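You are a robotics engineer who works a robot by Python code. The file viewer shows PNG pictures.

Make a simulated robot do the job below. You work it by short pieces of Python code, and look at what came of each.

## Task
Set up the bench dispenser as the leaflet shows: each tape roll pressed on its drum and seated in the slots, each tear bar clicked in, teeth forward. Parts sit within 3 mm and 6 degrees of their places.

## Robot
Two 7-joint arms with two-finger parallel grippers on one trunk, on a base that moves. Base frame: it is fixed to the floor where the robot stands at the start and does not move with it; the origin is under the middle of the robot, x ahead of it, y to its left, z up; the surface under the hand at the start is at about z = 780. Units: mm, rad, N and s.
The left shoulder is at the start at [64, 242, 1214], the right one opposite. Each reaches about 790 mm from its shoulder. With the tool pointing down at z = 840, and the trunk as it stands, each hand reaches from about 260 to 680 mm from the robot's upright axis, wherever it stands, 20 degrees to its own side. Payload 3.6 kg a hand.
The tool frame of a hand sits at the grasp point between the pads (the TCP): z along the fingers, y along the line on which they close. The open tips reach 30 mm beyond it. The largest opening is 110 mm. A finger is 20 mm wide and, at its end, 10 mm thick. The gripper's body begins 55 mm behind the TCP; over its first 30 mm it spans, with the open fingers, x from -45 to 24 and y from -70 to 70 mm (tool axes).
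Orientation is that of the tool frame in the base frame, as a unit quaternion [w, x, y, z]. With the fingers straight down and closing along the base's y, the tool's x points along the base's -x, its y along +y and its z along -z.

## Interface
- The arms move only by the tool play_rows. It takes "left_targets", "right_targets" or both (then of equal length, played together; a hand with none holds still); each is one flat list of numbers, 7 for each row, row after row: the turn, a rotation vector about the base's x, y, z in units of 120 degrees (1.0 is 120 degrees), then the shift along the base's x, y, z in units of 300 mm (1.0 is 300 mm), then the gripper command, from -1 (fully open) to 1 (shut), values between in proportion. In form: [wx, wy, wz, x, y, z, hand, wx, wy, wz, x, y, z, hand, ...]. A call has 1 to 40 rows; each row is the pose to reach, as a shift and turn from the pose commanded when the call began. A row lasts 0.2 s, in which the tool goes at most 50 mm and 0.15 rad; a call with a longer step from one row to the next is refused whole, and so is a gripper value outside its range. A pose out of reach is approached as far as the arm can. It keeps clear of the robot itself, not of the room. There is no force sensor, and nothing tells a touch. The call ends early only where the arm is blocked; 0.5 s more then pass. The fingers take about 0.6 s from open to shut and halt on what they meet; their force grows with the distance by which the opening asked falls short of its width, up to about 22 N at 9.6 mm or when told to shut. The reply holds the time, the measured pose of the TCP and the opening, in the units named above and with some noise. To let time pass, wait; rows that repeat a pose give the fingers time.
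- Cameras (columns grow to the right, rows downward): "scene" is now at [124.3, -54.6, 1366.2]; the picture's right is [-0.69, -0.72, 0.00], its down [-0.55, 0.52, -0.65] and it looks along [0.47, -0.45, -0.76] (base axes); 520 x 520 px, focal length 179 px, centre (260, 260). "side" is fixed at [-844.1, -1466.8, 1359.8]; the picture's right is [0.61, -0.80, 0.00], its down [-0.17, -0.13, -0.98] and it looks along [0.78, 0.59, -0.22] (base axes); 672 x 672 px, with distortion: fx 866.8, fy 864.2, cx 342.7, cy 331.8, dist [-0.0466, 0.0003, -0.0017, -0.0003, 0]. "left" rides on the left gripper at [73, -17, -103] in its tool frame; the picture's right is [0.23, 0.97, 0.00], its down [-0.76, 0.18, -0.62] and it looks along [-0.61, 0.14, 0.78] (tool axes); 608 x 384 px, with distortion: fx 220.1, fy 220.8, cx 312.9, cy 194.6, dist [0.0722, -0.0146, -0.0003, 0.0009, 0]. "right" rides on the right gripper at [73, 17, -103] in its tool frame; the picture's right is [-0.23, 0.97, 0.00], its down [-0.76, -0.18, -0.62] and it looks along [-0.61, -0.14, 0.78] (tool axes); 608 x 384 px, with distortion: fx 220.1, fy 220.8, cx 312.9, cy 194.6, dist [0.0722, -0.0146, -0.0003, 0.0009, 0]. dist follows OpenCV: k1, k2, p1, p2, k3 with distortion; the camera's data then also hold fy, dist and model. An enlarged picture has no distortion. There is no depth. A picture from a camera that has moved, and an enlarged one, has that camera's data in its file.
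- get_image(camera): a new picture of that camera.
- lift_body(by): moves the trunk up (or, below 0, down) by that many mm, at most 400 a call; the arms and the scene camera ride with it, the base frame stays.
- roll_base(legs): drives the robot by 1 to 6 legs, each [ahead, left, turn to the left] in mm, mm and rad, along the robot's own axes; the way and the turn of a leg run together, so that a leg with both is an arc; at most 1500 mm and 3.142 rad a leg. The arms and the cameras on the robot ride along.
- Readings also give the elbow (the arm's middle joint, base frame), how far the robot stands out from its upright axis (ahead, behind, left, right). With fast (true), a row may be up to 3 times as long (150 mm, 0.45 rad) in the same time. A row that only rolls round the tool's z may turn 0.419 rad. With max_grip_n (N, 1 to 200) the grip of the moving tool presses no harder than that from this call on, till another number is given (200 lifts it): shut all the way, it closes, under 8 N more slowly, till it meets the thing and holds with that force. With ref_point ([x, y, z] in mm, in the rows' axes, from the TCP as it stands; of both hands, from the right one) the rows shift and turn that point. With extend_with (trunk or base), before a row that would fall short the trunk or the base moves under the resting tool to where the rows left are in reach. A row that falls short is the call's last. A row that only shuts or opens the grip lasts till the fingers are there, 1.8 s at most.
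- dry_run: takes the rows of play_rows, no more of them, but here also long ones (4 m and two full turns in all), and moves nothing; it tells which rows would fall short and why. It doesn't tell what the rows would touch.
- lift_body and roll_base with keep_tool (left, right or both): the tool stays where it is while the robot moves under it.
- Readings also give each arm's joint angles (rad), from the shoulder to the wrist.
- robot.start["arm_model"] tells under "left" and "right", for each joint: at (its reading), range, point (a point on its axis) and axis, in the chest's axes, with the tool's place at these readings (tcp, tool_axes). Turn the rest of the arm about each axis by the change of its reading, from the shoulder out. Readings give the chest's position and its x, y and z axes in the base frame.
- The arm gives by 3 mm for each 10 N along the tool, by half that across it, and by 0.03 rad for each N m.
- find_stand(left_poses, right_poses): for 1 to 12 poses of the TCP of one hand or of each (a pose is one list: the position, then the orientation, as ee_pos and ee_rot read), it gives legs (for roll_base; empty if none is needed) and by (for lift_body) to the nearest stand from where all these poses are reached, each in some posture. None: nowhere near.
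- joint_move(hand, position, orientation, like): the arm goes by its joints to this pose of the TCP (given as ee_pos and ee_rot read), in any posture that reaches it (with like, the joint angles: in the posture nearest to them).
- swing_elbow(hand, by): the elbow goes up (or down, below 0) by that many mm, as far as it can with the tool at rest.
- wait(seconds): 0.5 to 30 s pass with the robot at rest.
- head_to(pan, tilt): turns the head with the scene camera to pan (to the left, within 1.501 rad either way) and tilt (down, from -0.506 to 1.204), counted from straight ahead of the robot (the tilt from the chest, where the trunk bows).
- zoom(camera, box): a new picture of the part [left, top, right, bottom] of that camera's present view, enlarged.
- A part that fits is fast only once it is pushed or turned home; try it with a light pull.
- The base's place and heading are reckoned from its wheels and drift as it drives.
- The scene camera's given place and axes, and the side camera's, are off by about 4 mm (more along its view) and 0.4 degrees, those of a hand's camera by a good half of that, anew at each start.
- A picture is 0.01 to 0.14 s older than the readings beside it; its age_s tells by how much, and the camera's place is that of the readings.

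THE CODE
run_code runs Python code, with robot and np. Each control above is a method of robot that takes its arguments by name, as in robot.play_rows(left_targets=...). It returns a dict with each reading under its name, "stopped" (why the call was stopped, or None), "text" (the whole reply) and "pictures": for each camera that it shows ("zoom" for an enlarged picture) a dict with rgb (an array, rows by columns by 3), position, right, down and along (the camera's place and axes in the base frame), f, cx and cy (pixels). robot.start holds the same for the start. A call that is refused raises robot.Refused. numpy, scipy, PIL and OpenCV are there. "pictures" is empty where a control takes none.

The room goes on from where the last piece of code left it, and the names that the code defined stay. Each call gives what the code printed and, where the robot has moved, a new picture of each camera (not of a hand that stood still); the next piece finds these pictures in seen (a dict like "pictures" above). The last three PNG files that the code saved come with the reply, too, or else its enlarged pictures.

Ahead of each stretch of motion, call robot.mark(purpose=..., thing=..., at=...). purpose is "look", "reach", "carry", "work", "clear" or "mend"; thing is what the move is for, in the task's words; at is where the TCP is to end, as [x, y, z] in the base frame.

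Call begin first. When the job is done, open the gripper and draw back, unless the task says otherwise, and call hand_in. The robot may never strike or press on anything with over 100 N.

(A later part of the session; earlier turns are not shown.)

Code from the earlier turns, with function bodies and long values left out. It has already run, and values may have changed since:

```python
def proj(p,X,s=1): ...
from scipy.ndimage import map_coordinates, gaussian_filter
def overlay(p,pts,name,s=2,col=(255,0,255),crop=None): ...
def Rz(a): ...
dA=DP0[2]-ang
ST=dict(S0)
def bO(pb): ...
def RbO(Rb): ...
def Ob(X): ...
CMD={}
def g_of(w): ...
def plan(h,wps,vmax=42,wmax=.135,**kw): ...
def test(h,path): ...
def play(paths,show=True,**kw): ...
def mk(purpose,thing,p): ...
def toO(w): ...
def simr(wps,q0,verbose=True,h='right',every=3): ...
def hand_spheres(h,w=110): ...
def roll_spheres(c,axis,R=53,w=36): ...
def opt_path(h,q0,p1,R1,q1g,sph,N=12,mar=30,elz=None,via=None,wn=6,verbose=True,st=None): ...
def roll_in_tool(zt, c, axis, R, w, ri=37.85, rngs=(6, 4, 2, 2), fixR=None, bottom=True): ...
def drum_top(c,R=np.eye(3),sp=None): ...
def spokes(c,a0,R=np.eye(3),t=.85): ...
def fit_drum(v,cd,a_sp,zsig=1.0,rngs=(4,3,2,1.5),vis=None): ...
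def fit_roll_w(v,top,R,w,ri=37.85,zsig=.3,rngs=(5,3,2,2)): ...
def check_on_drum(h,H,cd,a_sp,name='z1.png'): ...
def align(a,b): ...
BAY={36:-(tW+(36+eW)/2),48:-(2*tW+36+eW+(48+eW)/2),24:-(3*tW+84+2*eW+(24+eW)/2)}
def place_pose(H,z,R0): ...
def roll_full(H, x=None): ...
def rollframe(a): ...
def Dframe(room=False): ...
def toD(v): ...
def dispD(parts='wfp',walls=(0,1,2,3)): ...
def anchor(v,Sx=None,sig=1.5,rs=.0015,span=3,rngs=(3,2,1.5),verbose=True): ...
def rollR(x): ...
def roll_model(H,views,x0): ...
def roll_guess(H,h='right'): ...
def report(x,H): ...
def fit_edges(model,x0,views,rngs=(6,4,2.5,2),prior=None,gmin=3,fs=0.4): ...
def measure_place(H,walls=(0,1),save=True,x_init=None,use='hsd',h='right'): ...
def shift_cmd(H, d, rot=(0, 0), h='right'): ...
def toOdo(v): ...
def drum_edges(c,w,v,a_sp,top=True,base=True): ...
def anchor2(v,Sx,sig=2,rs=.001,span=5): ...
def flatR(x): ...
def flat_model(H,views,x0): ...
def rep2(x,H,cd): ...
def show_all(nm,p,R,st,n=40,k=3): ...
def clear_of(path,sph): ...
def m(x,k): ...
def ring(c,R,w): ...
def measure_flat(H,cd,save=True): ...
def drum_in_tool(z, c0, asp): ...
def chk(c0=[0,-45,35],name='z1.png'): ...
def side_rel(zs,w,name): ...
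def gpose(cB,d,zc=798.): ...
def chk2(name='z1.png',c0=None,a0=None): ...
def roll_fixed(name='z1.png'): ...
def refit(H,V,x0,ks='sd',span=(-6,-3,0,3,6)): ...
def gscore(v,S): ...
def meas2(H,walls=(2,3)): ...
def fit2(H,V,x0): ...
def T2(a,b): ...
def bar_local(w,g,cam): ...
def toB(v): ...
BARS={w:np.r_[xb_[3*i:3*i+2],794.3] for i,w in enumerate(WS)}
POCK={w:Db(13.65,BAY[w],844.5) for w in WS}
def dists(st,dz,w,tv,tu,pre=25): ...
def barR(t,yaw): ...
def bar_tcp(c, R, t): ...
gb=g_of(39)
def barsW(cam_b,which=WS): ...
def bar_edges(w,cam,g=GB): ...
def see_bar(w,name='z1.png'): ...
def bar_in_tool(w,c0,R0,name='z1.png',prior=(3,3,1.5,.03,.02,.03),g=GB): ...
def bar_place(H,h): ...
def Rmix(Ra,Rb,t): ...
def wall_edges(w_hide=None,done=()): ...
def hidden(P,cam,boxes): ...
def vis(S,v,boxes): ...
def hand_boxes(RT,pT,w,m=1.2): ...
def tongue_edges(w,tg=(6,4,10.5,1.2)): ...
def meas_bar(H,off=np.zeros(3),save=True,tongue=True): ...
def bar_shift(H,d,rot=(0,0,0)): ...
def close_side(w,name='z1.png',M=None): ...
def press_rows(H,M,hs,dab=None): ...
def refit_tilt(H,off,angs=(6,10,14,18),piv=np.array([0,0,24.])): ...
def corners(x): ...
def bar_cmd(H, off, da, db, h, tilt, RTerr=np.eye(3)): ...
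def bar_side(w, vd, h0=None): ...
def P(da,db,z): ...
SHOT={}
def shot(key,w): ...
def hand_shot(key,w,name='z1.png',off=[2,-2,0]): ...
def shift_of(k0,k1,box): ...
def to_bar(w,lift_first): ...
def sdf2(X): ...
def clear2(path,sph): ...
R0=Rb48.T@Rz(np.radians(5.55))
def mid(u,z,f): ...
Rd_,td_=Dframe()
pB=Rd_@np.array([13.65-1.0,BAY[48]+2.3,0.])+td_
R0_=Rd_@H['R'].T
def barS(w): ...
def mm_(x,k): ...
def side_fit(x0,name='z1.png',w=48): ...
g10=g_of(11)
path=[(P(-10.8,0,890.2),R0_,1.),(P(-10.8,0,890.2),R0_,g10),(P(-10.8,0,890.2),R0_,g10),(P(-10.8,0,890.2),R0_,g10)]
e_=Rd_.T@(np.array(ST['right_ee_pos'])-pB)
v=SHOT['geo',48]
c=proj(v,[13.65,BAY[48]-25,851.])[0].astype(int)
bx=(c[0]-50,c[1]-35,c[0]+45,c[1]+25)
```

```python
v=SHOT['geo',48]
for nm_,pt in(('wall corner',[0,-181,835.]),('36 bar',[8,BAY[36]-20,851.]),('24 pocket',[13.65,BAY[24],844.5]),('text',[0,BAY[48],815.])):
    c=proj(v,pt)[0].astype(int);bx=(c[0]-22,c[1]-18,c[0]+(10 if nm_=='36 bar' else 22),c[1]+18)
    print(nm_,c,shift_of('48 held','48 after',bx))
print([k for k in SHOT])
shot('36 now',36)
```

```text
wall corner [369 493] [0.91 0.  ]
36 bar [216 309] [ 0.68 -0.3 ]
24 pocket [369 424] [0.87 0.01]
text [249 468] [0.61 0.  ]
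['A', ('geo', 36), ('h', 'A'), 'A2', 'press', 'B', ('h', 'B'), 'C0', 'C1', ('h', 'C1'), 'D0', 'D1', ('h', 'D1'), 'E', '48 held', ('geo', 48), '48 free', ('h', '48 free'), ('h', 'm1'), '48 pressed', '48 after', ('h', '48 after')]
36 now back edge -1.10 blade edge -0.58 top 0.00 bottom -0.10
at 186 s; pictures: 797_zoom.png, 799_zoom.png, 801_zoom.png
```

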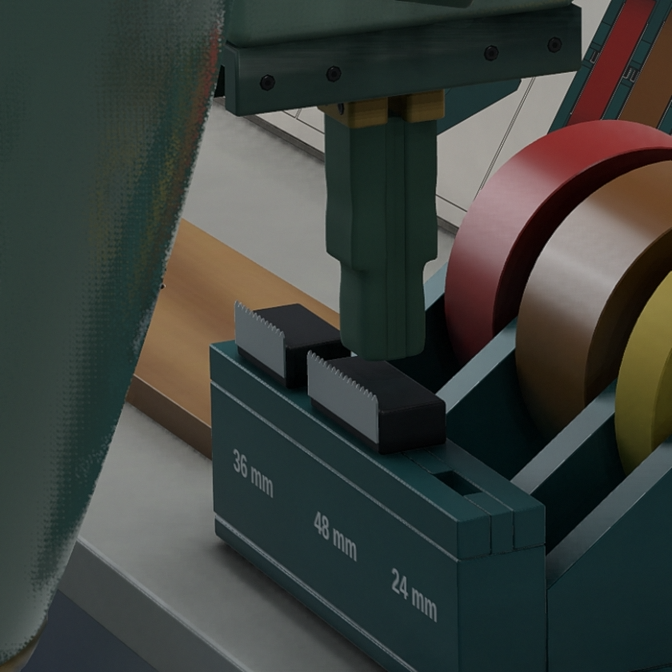

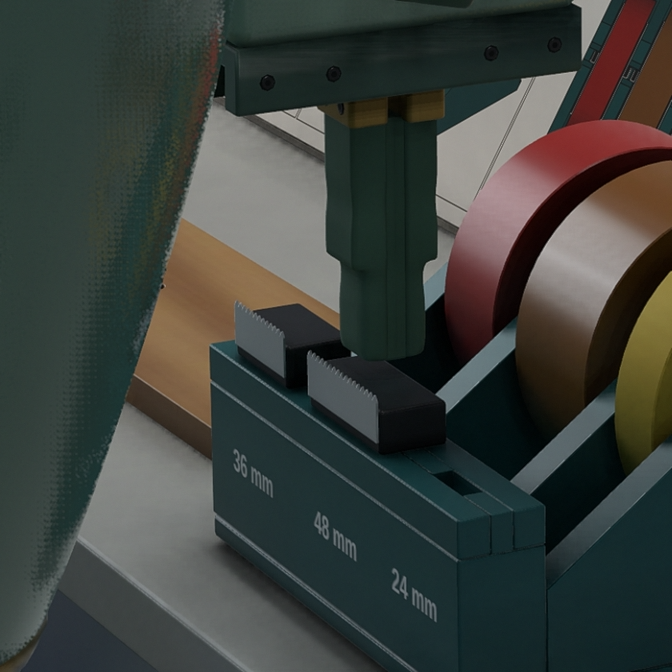

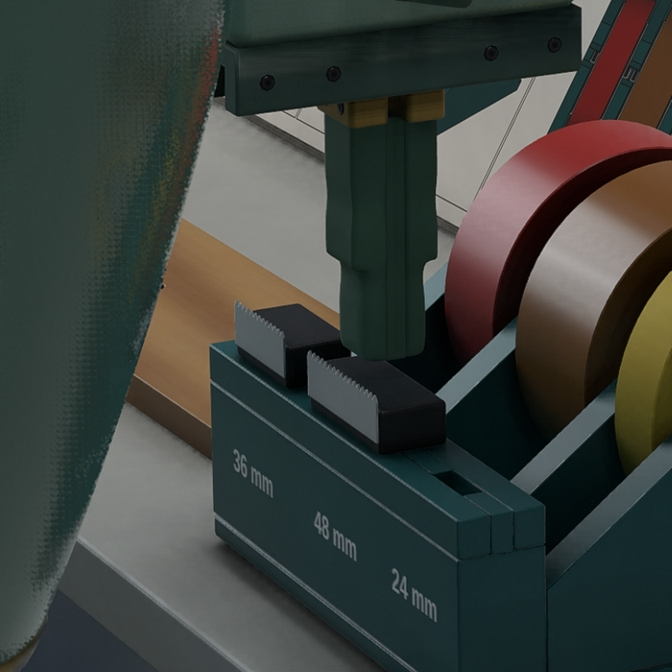

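```python
old36=SHOT.pop(('geo',36));old48=SHOT.pop(('geo',48))
shot('48 n',48);SHOT['geo',36]=SHOT['geo',48]
def edges_in(key,w,v):
    g=SHOT[key]['rgb'].mean(2)
    def edge(P0,d,span=1.6):
        s=np.arange(-span,span,.02);pr=np.mean([map_coordinates(g,(proj(v,p+s[:,None]*np.array(d))-.5).T[::-1],order=3) for p in P0],0)
        gr=np.abs(np.gradient(gaussian_filter(pr,3)));return round(s[gr.argmax()],2)
    L=(w+3.1)/2;b0=BAY[w]-L
    return dict(back=edge([np.array([24.35,b0,z]) for z in np.linspace(853,856,6)],[1,0,0]),blade=edge([np.array([2.9,b0-.3,z]) for z in np.linspace(849,856,8)],[1,0,0],.9),
      left=edge([np.array([2.2,BAY[w]+L,z]) for z in np.linspace(850,858,8)],[1,0,0],1.5),low=edge([np.array([2.2,BAY[w]+b,847.5]) for b in np.linspace(-L+3,L-3,18)],[0,0,1],1.2))
for w in(36,48): print(w,edges_in('48 n',w,SHOT['geo',48]),edges_in('48 held',w,old48))
v=SHOT['geo',48];print(proj(v,[13.65,BAY[48],844.5])-proj(old48,[13.65,BAY[48],844.5]))
o=dict(v,rgb=(255*(SHOT['48 n']['rgb']/255.)**.62).astype(np.uint8));c=proj(v,[13.65,BAY[48]+25,852.],6)[0].astype(int)
overlay(o,np.zeros((0,3)),'z1.png',6,crop=(c[0]-650,c[1]-480,c[0]+650,c[1]+480));
```

```text
48 n back edge 0.08 blade edge -0.28 top 0.00 bottom 0.04
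36 {'back': np.float64(-0.14), 'blade': np.float64(-0.56), 'left': np.float64(0.34), 'low': np.float64(0.84)} {'back': np.float64(0.56), 'blade': np.float64(-0.5), 'left': np.float64(0.38), 'low': np.float64(0.92)}
48 {'back': np.float64(0.16), 'blade': np.float64(-0.28), 'left': np.float64(0.22), 'low': np.float64(1.06)} {'back': np.float64(-0.1), 'blade': np.float64(-0.3), 'left': np.float64(1.02), 'low': np.float64(1.06)}
[[2.08 0.09]]
at 186 s; pictures: z1.png
```

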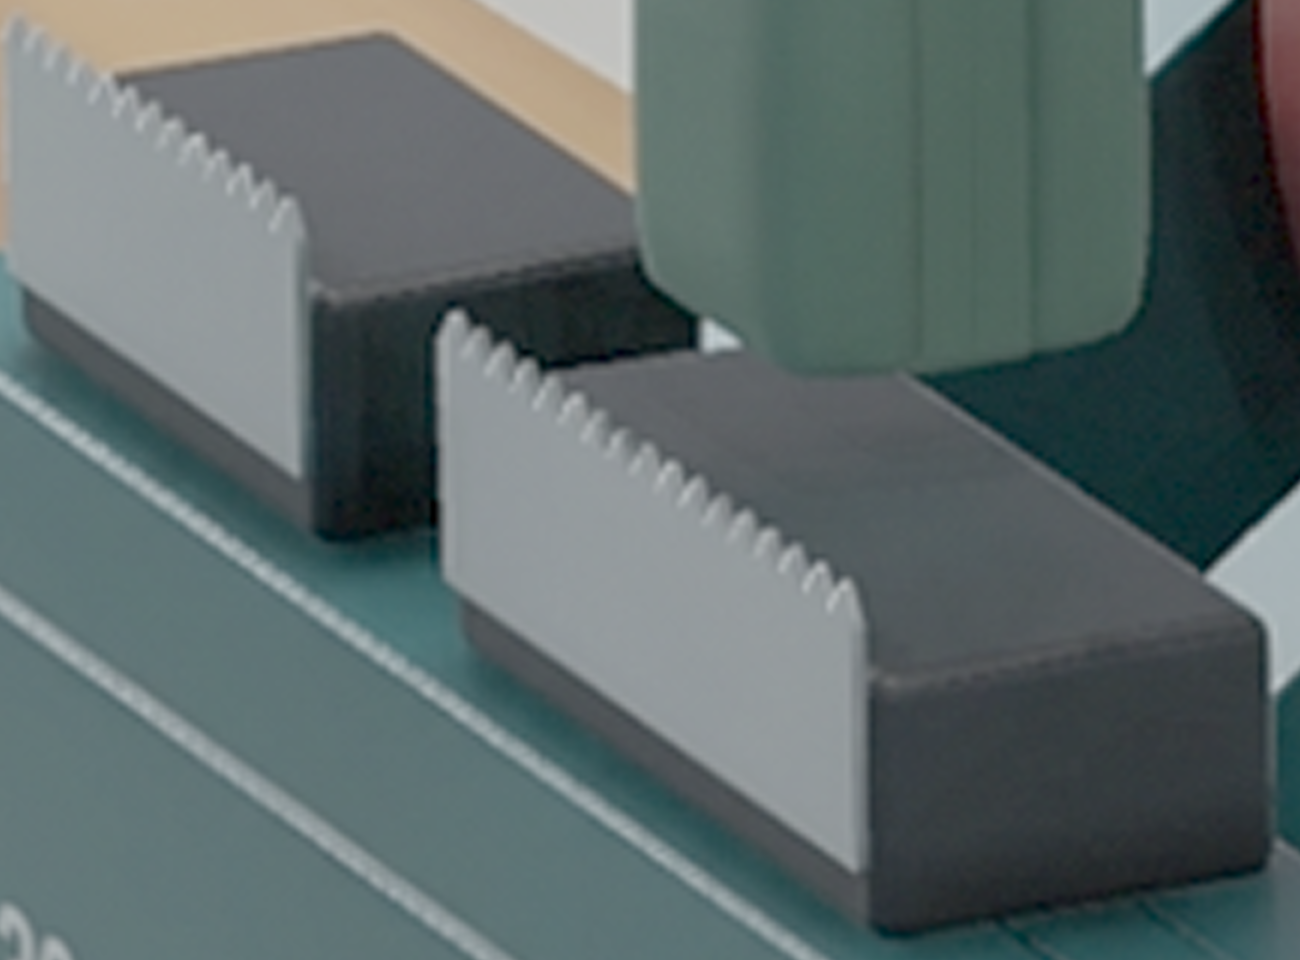

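```python
g36=g_of(36)
mk('work','48 mm tear bar',P(3,0,881))
r=play({'right':[(P(3,0,899),R0_,g36),(P(3,0,899),R0_,g36)]})
if ST['right_gripper_width']>34:
    r=play({'right':[(P(3,0,889),R0_,g36),(P(3,0,881),R0_,g36)]})
    shot('48 C0',48)
    r=play({'right':[(P(3,0,881),R0_,g_of(24))]*4},max_grip_n=2)
    shot('48 C1',48)
    v=SHOT['geo',48];c=proj(v,[13.65,BAY[48]-25,851.])[0].astype(int);bx=(c[0]-40,c[1]-15,c[0]+45,c[1]+25)
    print(shift_of('48 n','48 C0',bx),shift_of('48 C0','48 C1',bx))
    hand_shot('48 C1',48,'z1.png',off=[0,-2.3,1])
```

```text
right rows 2 t 187.2 at [ 436.65 -350.92  898.4 ] err [ 0.32  0.32 -0.6 ] rot err deg [0.1  0.35 0.  ] w 36.3 elbow [ 587.4  -595.76 1040.5 ] q [0.981, 0.663, -1.285, 2.295, 1.826, -2.227, 1.459] chest z 1211.5
right rows 2 t 188.1 at [ 437.33 -351.5   881.1 ] err [ 1.   -0.26  0.1 ] rot err deg [0.03 0.25 0.  ] w 36.3 elbow [ 578.19 -598.39 1031.7 ] q [0.923, 0.661, -1.283, 2.267, 1.745, -2.197, 1.407] chest z 1211.5
48 C0 back edge 0.02 blade edge -0.30 top 0.12 bottom 0.08
right rows 4 t 189.6 at [ 434.75 -350.54  881.1 ] err [-1.58  0.7   0.1 ] rot err deg [0.03 0.25 0.  ] w 24.9 elbow [ 581.17 -600.27 1031.2 ] q [0.927, 0.656, -1.288, 2.269, 1.747, -2.201, 1.414] chest z 1211.5
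48 C1 back edge 0.80 blade edge -0.30 top 0.16 bottom 0.04
[0.   0.01] [ 0.01 -0.  ]
at 190 s; pictures: scene, right, side, z1.png
```

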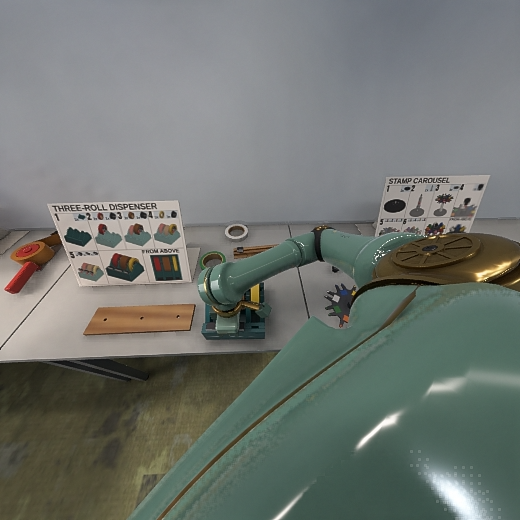

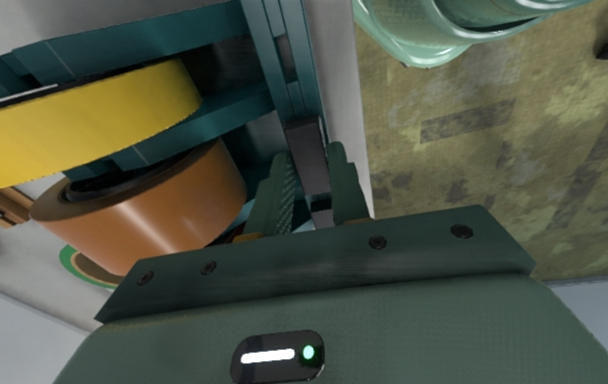

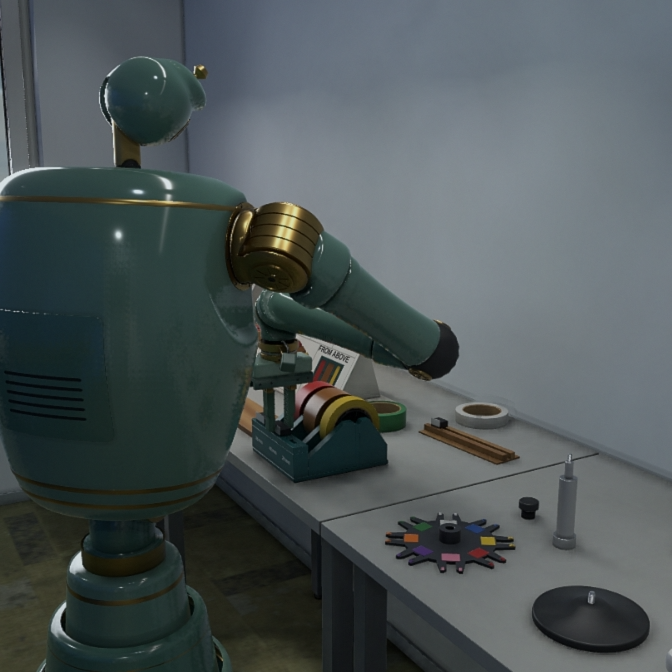

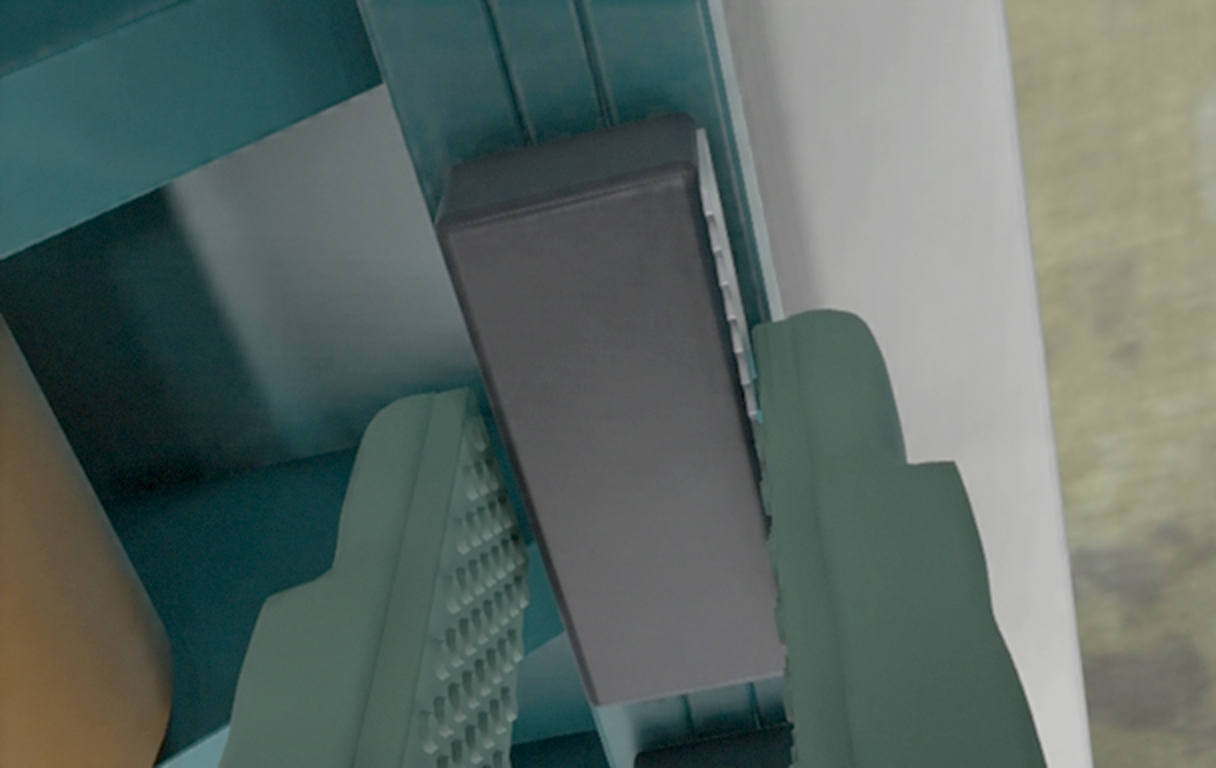

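```python
r=play({'right':[(P(0,0,881),R0_,g_of(24)),(P(-3,0,881),R0_,g_of(24)),(P(-3,0,881),R0_,g_of(24))]})
shot('48 D1',48)
print(shift_of('48 C1','48 D1',bx),shift_of('48 n','48 D1',bx))
c=proj(v,[0,-181,835.])[0].astype(int);print(shift_of('48 n','48 D1',(c[0]-22,c[1]-18,c[0]+22,c[1]+18)))
hand_shot('48 D1',48,'z1.png',off=[0,-2.3,1])
```

```text
right rows 3 t 190.3 at [ 431.04 -351.03  880.9 ] err [ 0.71  0.05 -0.1 ] rot err deg [ 0.13 -0.22 -0.09] w 25.0 elbow [ 579.76 -595.44 1031.7 ] q [0.934, 0.646, -1.304, 2.274, 1.747, -2.211, 1.442] chest z 1209.8
48 D1 back edge 0.80 blade edge -0.28 top 0.14 bottom 0.08
[-0.04 -0.02] [-0.01 -0.01]
[0. 0.]
at 190 s; pictures: scene, side, z1.png
```

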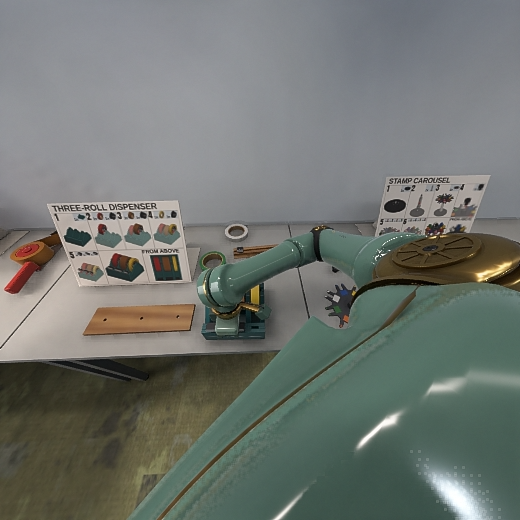

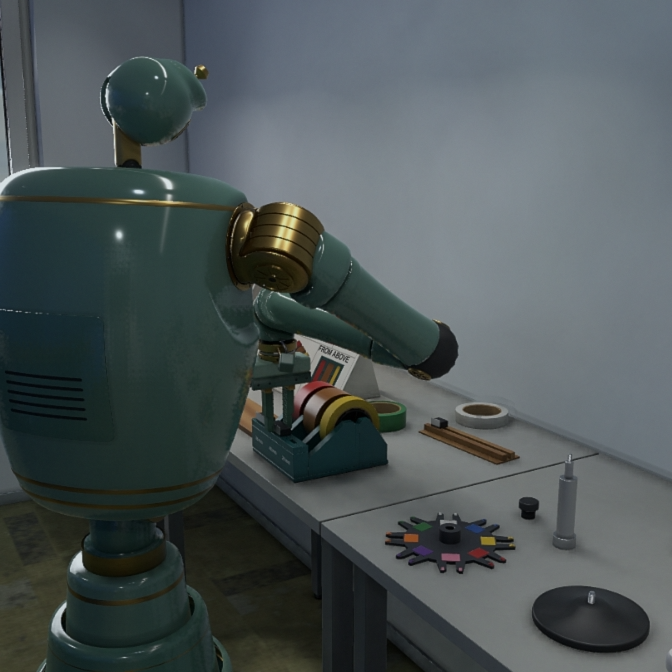

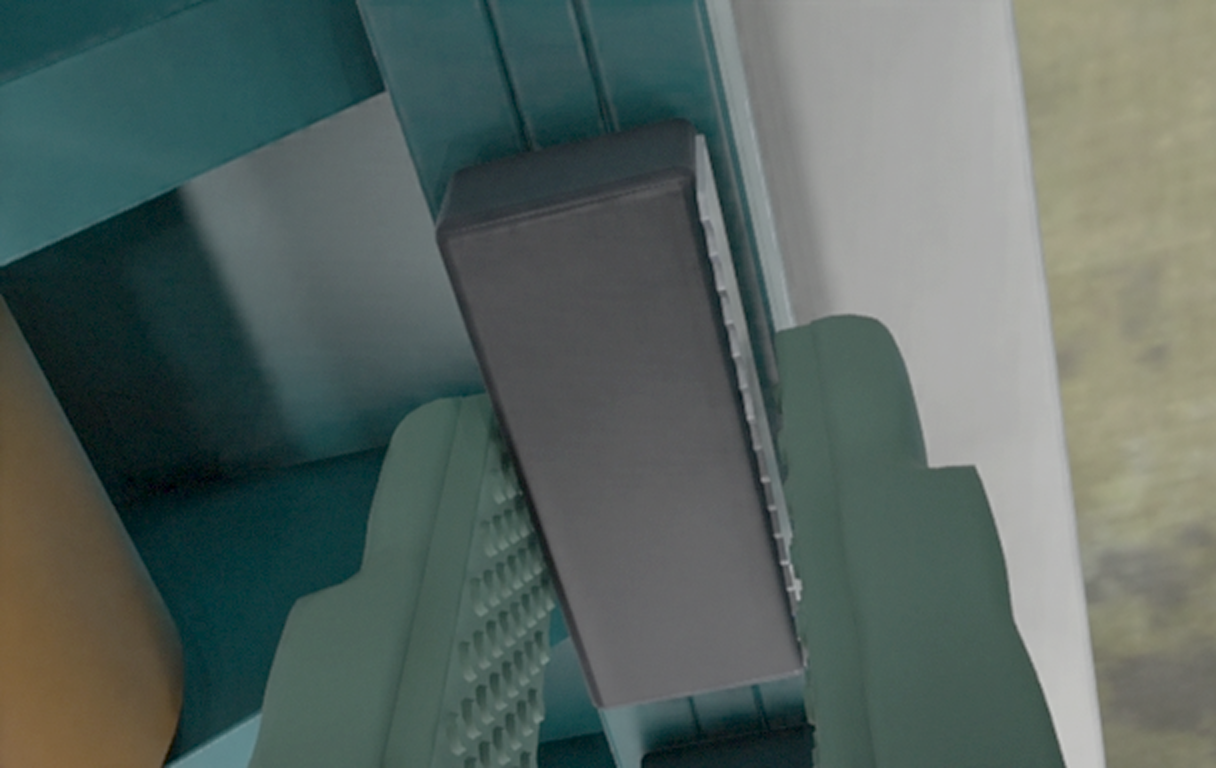

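```python
r=play({'right':[(P(-5,0,881),R0_,g_of(24))]})
shot('48 D2',48)
print(shift_of('48 D1','48 D2',bx),shift_of('48 n','48 D2',bx))
print(shift_of('48 n','48 D2',(c[0]-22,c[1]-18,c[0]+22,c[1]+18)))
hand_shot('48 D2',48,'z1.png',off=[0,-2.3,1])
```

```text
right rows 1 t 191.3 at [ 430.94 -350.53  880.7 ] err [ 2.61  0.49 -0.3 ] rot err deg [ 0.09 -0.48 -0.09] w 26.4 elbow [ 579.76 -595.44 1031.7 ] q [0.935, 0.644, -1.309, 2.279, 1.742, -2.215, 1.452] chest z 1209.8
48 D2 back edge 0.78 blade edge -0.32 top 0.14 bottom 0.02
[ 0.   -0.01] [0.01 0.  ]
[0. 0.]
at 191 s; pictures: scene, side, z1.png
```

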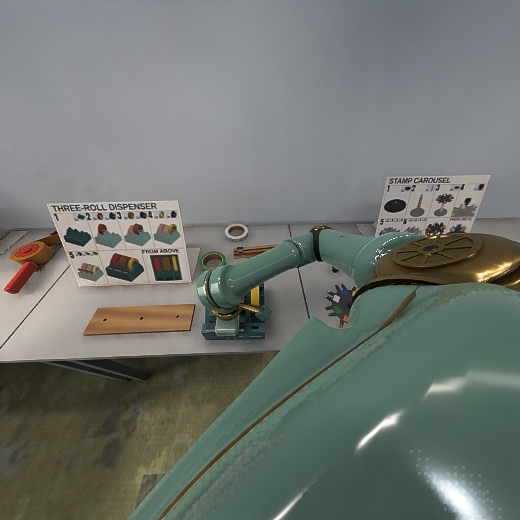

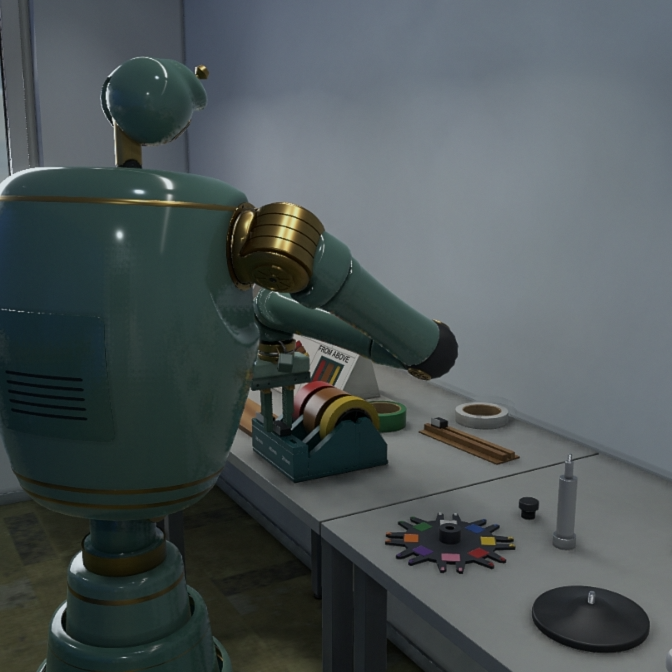

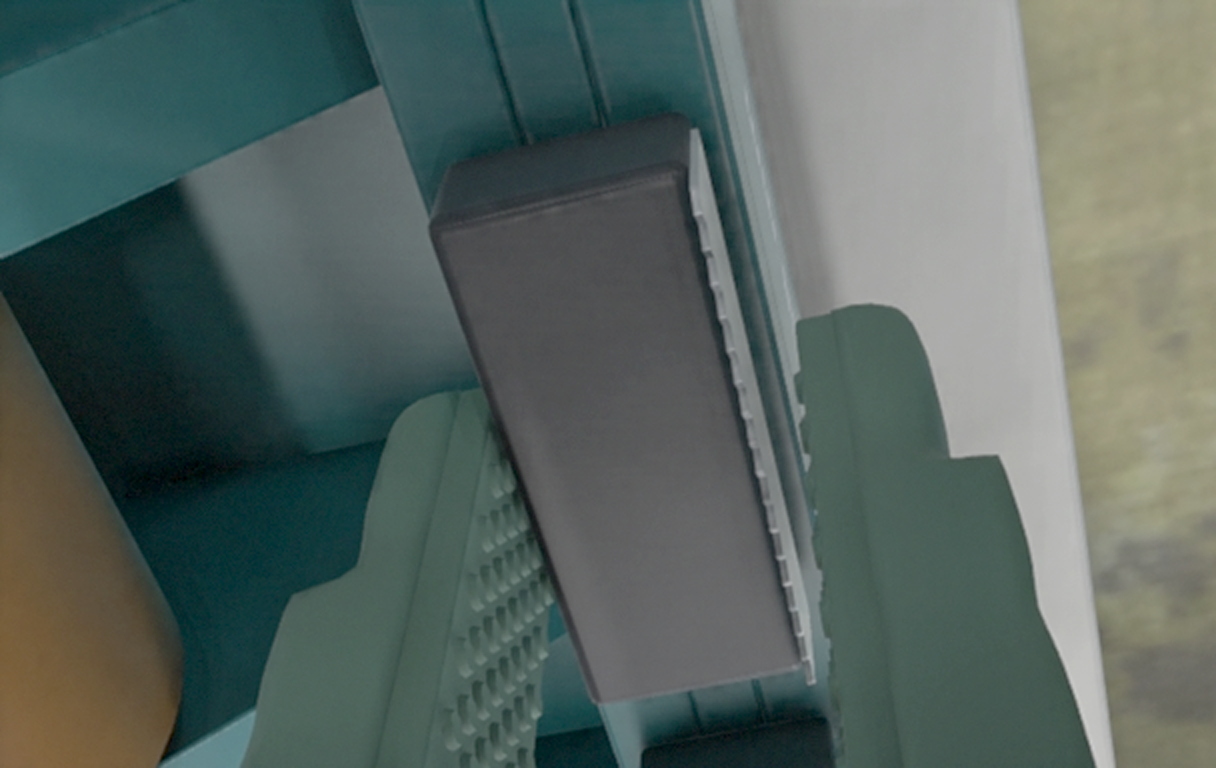

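```python
DONE=[36,48]
mk('clear','48 mm tear bar',P(-.5,0,907))
r=play({'right':[(P(-.5,0,881),R0_,gb),(P(-.5,0,881),R0_,gb)]},max_grip_n=200)
OFFP=np.array([-.3,0,0])
wps,pg24,Rb24=to_bar(24,True)
path=plan('right',toO(wps))
print(pg24,test('right',path+plan('right',[(bO(pg24),RbO(Rb24),gb)])[-1:]))
print(clear2(path,hand_spheres('right',39)))
q=simr(wps+[(pg24,Rb24)],ST['right_joint angles'],every=4)
```

```text
right rows 2 t 191.9 at [ 431.46 -351.51  881.9 ] err [-1.37 -0.36  0.9 ] rot err deg [ 0.06  0.09 -0.16] w 39.2 elbow [ 584.02 -598.29 1033.4 ] q [0.932, 0.653, -1.299, 2.276, 1.745, -2.203, 1.433] chest z 1211.6
[ 787.21 -345.66  828.86] (13, 'every row is in reach')
[18, 24, 24, 22, 23, 22, 29, 46, 68, 57, 32, 21]
[ 433. -351.  906.] [-0.  0. -1.] [ 1.01  0.66 -1.31  2.32  1.86 -2.24  1.51] e 0 wr [ 433. -351. 1096.] el [ 591. -589. 1049.] lf 317 to 114
[ 506. -350.  963.] [ 0. -0. -1.] [ 1.18  0.77 -1.19  2.22  2.12 -2.28  1.33] e 0 wr [ 506. -345. 1153.] el [ 616. -607. 1099.] lf 284 to 175
[ 605. -348.  959.] [ 0.  -0.1 -1. ] [ 1.16  0.8  -1.08  1.92  2.13 -2.35  0.98] e 0 wr [ 604. -333. 1148.] el [ 616. -618. 1101.] lf 209 to 176
[ 698. -347.  928.] [ 0.  -0.1 -1. ] [ 1.1   0.71 -0.95  1.52  1.96 -2.37  0.59] e 0 wr [ 696. -322. 1117.] el [ 609. -596. 1083.] lf 143 to 169
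[ 782. -346.  877.] [ 0.  -0.2 -1. ] [ 1.12  0.52 -0.83  0.97  1.57 -2.16  0.05] e 0 wr [ 779. -314. 1064.] el [ 597. -539. 1072.] lf 104 to 155
[ 787. -346.  829.] [ 0.  -0.2 -1. ] [ 1.1   0.45 -0.85  0.78  1.41 -1.95 -0.13] e 0 wr [ 784. -313. 1016.] el [ 588. -520. 1062.] lf 102 to 147
at 192 s; pictures: scene, right, side
```

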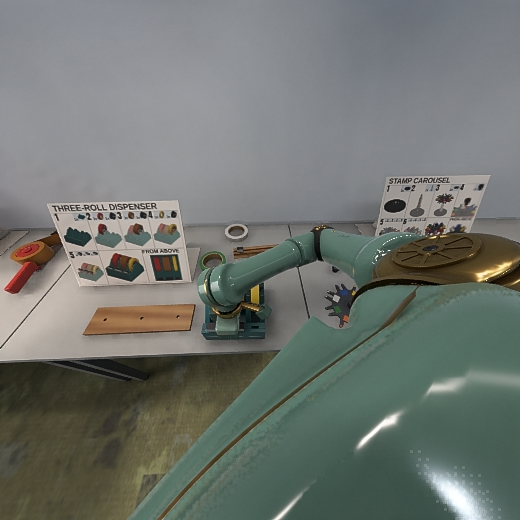

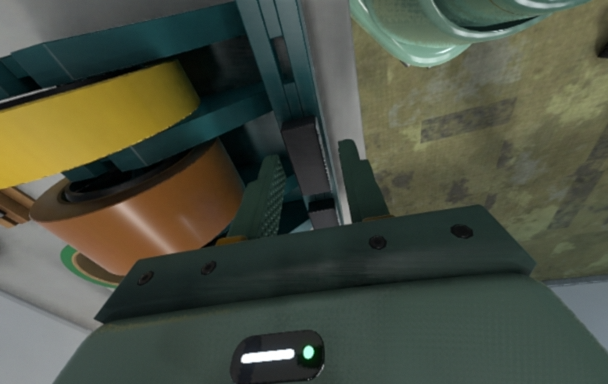

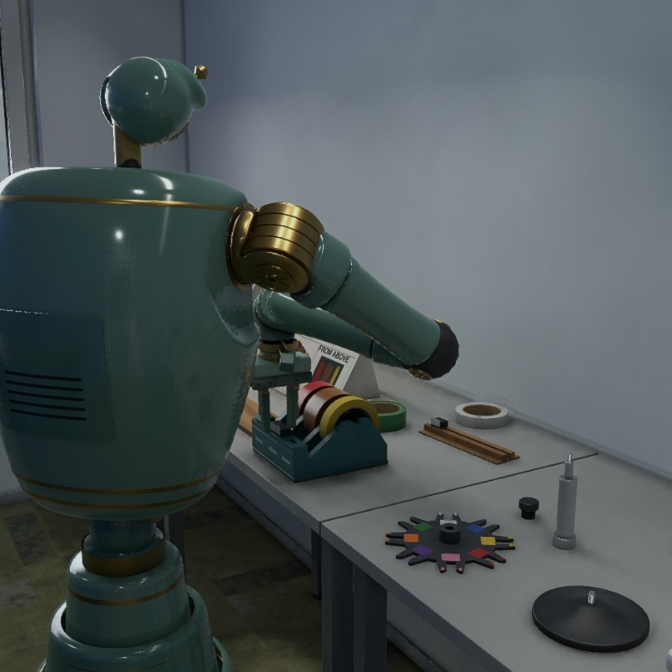

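```python
R24=Rb24.T@Rz(np.radians(5.55));c24=Rb24.T@(BARS[24]+OFFP+[0,0,.5]-pg24);print(c24,R24.round(2))
H24=dict(c=c24,R=R24,w=24);off=np.array([1.,-2.3,1.5])
def toW(row): return (Ob(row[0]),RbO(np.eye(3)).T@row[1])
w_=[toW(bar_cmd(H24,off,0,0,h,t)) for h,t in((18,-13),(8,-13),(0,0))]
q2=simr([(pg24+[0,0,30],Rb24),([745,-360,915],Rb24),([625,-375,972],Rb24),([515,-390,978],w_[0][1])]+w_+[(w_[2][0]+[0,0,20],w_[2][1]),(w_[2][0]+[0,-5,12],Rz(dA)@R0.T)],q,every=3)
mk('reach','24 mm tear bar',bO(pg24))
r=play({'right':path})
xbar=see_bar(24)
```

```text
[-0.53 -0.   34.49] [[ 0.   -0.98  0.17]
 [-1.    0.    0.  ]
 [-0.   -0.17 -0.98]]
[ 787. -346.  853.] [ 0.  -0.2 -1. ] [ 1.11  0.48 -0.83  0.87  1.48 -2.05 -0.06] e 0 wr [ 784. -313. 1040.] el [ 593. -528. 1067.] lf 102 to 151
[ 750. -359.  911.] [ 0.  -0.2 -1. ] [ 1.07  0.63 -0.82  1.27  1.8  -2.39  0.34] e 0 wr [ 747. -326. 1098.] el [ 602. -575. 1070.] lf 129 to 162
[ 690. -368.  951.] [ 0.  -0.2 -1. ] [ 1.12  0.77 -0.95  1.62  2.12 -2.52  0.72] e 0 wr [ 687. -335. 1138.] el [ 613. -611. 1093.] lf 165 to 173
[ 621. -376.  972.] [ 0.  -0.2 -1. ] [ 1.21  0.85 -1.11  1.9   2.29 -2.51  1.01] e 0 wr [ 618. -341. 1159.] el [ 620. -627. 1116.] lf 214 to 180
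[ 549. -386.  977.] [ 0.  -0.3 -0.9] [ 1.4   0.8  -1.39  2.06  2.49 -2.51  1.38] e 0 wr [ 549. -325. 1157.] el [ 629. -603. 1145.] lf 255 to 182
[ 480. -392.  964.] [-0.  -0.4 -0.9] [ 1.44  0.69 -1.53  2.17  2.52 -2.43  1.63] e 0 wr [ 482. -318. 1139.] el [ 627. -568. 1144.] lf 295 to 164
[ 435. -394.  908.] [-0.  -0.4 -0.9] [ 1.25  0.6  -1.56  2.19  2.31 -2.38  1.7 ] e 0 wr [ 437. -320. 1083.] el [ 609. -552. 1092.] lf 305 to 121
[ 432. -400.  878.] [-0.  -0.2 -1. ] [ 1.04  0.68 -1.44  2.27  2.02 -2.34  1.6 ] e 0 wr [ 433. -353. 1062.] el [ 594. -594. 1053.] lf 312 to 108
[ 432. -403.  896.] [-0.  -0.1 -1. ] [ 0.95  0.77 -1.32  2.41  1.88 -2.28  1.53] e 0 wr [ 432. -389. 1086.] el [ 591. -628. 1050.] lf 336 to 99
[ 432. -406.  890.] [-0. -0. -1.] [ 0.84  0.82 -1.25  2.46  1.73 -2.21  1.44] e 0 wr [ 432. -407. 1080.] el [ 581. -651. 1040.] lf 342 to 95
right rows 12 t 194.8 at [ 787.57 -343.39  864.6 ] err [ 0.36  2.27 -0.26] rot err deg [ 0.04  0.43 -0.07] w 39.2 elbow [ 597.15 -526.77 1074.6 ] q [1.143, 0.482, -0.857, 0.867, 1.525, -2.079, -0.033] chest z 1211.9
bar [ 787.12 -352.86  795.64] vs true [-0.92 -1.75  0.54] yaw 5.067344467586601 (np.float64(0.0895106779991958), np.float64(0.9473684210526315), 190) cam [-18. -49. 182.]
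at 195 s; pictures: scene, right, side, z1.png
```

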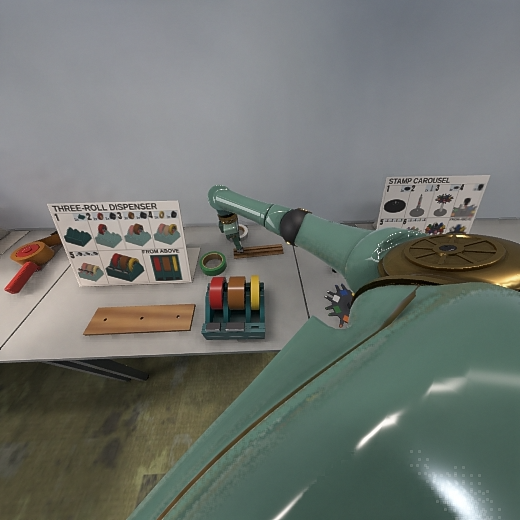

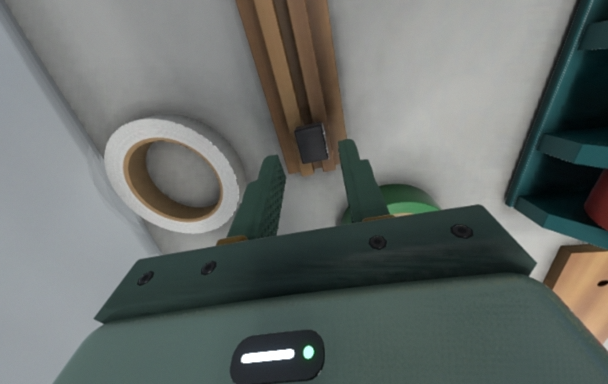

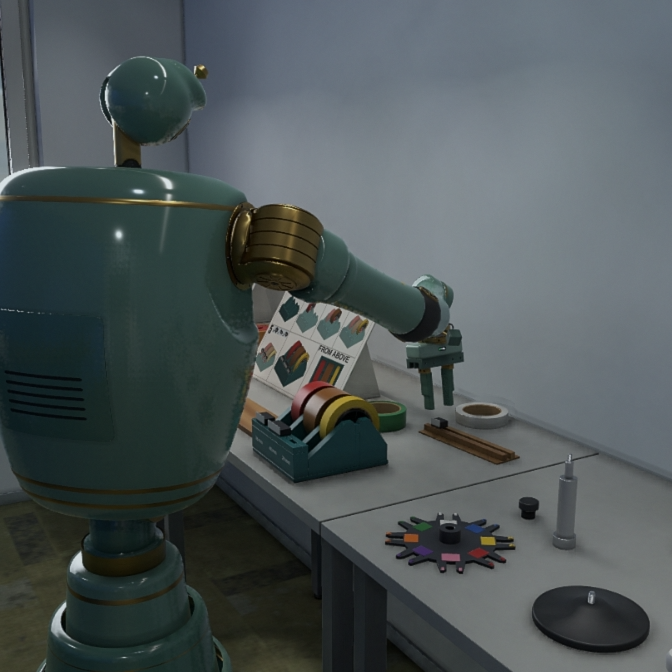

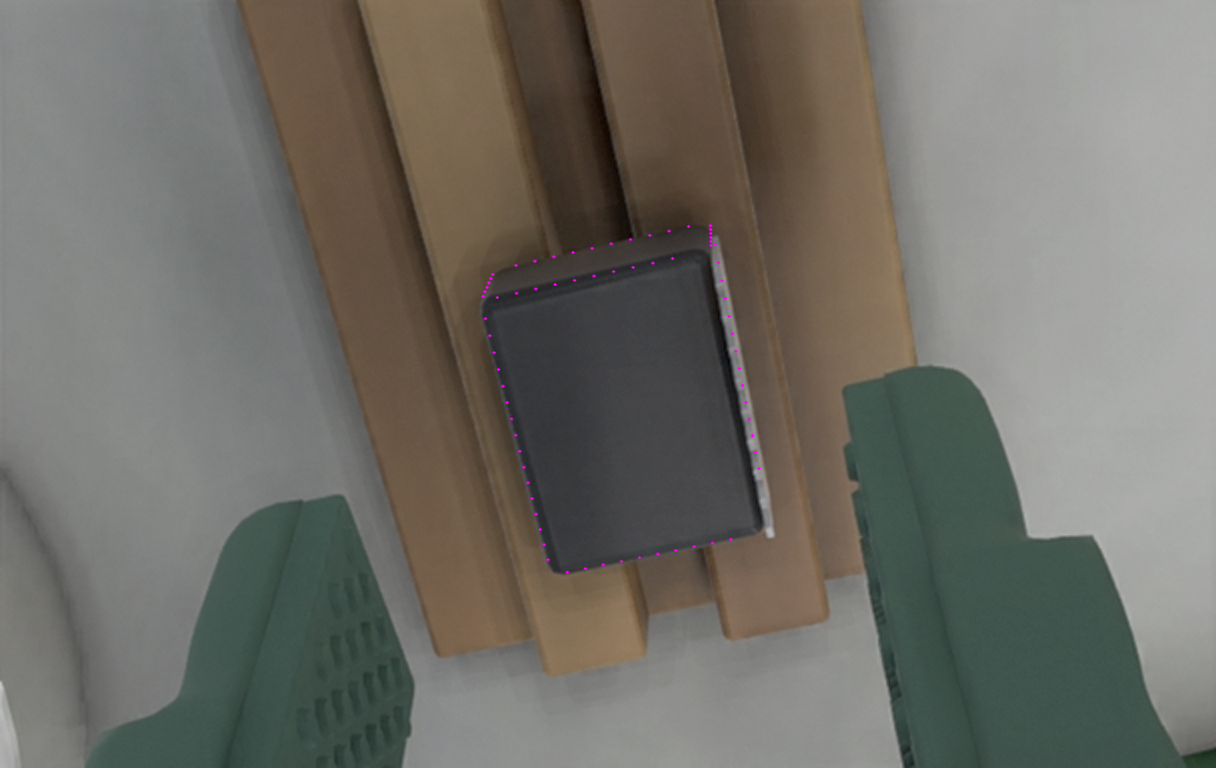

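```python
pg24=bar_tcp([786.6,-351.9,794.3],Rb24,-10)
path=plan('right',toO([(pg24,Rb24,gb)]),vmax=16)
mk('reach','24 mm tear bar',path[-1][0])
r=play({'right':path})
c_,R_=bar_in_tool(24,np.array([-.5,-.3,34.5]),R24,prior=(3,3,1.,.004,.01,.01))
```

```text
right rows 4 t 196.0 at [ 786.58 -346.42  828.1 ] err [ 0.51  0.03 -0.76] rot err deg [ 0.09  0.27 -0.12] w 39.2 elbow [ 588.26 -523.28 1062.1 ] q [1.11, 0.449, -0.873, 0.78, 1.435, -1.939, -0.131] chest z 1211.9
bar in tool [-0.16 -0.7  33.28] [ 0.28  0.85 -0.03] (np.float64(0.10171980443782545), np.float64(0.9785177228786252), 931)
at 196 s; pictures: scene, right, side, z1.png
```

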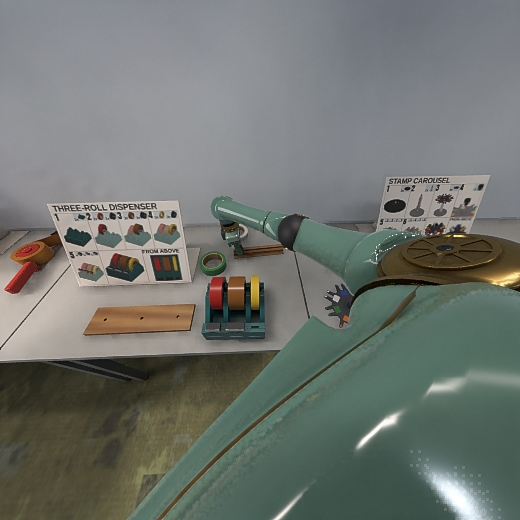

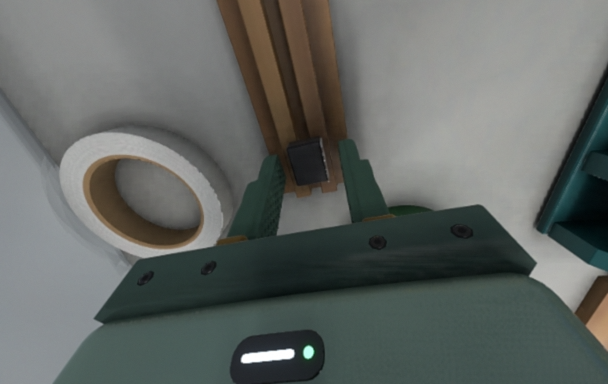

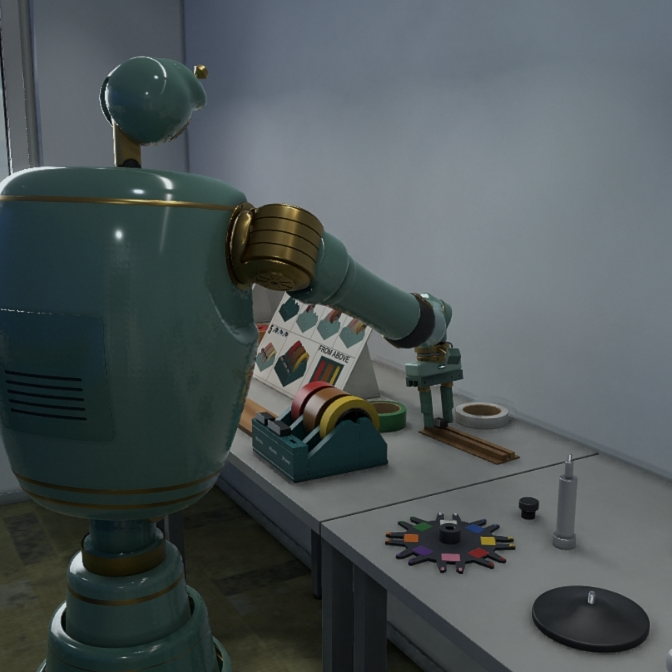

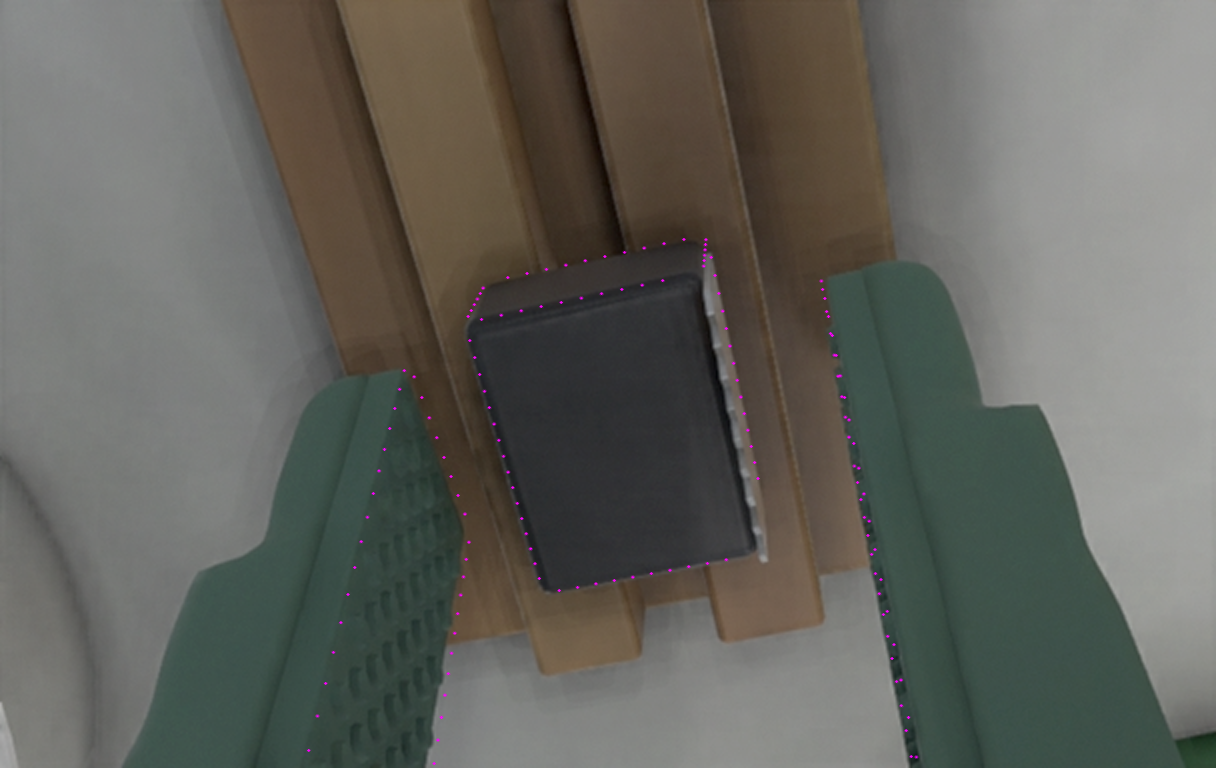

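```python
p,R=CMD['right']
r=play({'right':[(p,R,1.)]})
if 19<ST['right_gripper_width']<24:
    path=plan('right',[(p+[0,0,12],R,1.),(p+[0,0,32],R,1.)],vmax=14)
    mk('carry','24 mm tear bar',bO(POCK[24]+[0,6,34]))
    r=play({'right':path})
    c_,R_=bar_in_tool(24,np.array([-.3,-.35,33.6]),R24,prior=(3,3,1.5,.004,.01,.004))
    H=dict(c=np.array([c_[0],-.35,c_[2]]),R=R24.copy(),w=24)
    off=np.array([.4,-2.8,1.5])
    pe,Re,_=bar_cmd(H,off,0,-.3,18.5,-13)
    pp=Ob(pe);Rpp=RbO(np.eye(3)).T@Re;p0=Ob(CMD['right'][0]);print(pp)
    def mid(u,z,f): s=(u-p0[0])/(pp[0]-p0[0]);return (np.array([u,p0[1]+s*(pp[1]-p0[1]),z]),Rmix(Rb24,Rpp,f),1.)
    wps=[mid(740,915,.02),mid(625,972,.15),mid(515,978,.6),(pp+[12,0,40],Rpp,1.),(pp,Rpp,1.)]
    path=plan('right',toO(wps));print(test('right',path))
    sphB=hand_spheres('right',22)+[(H['c']+H['R']@[0,b,6],12) for b in(-5,5)]+[(H['c']+H['R']@[0,b,-6],5) for b in(-7,7)]
    print(clear2(path,sphB))
```

```text
right rows 1 t 196.5 at [ 787.88 -346.41  827.5 ] err [ 1.81  0.04 -1.36] rot err deg [ 0.09  0.27 -0.12] w 21.6 elbow [ 588.26 -523.28 1062.1 ] q [1.11, 0.45, -0.871, 0.78, 1.435, -1.939, -0.133] chest z 1211.9
right rows 4 t 197.8 at [ 786.51 -344.72  861.3 ] err [0.44 1.74 0.44] rot err deg [ 0.09  0.27 -0.12] w 21.6 elbow [ 593.74 -532.03 1072.4 ] q [1.129, 0.487, -0.848, 0.887, 1.518, -2.08, -0.026] chest z 1211.9
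bar in tool [-1.37 -0.5  33.48] [-0.03 -0.36 -0.1 ] (np.float64(0.010302992541711225), np.float64(0.9901639344262295), 915)
[ 432.44 -394.83  893.34]
(12, 'every row is in reach')
[15, 40, 76, 75, 58, 40, 27, 26, 32, 37, 20, 5]
at 198 s; pictures: scene, right, side, z1.png
```

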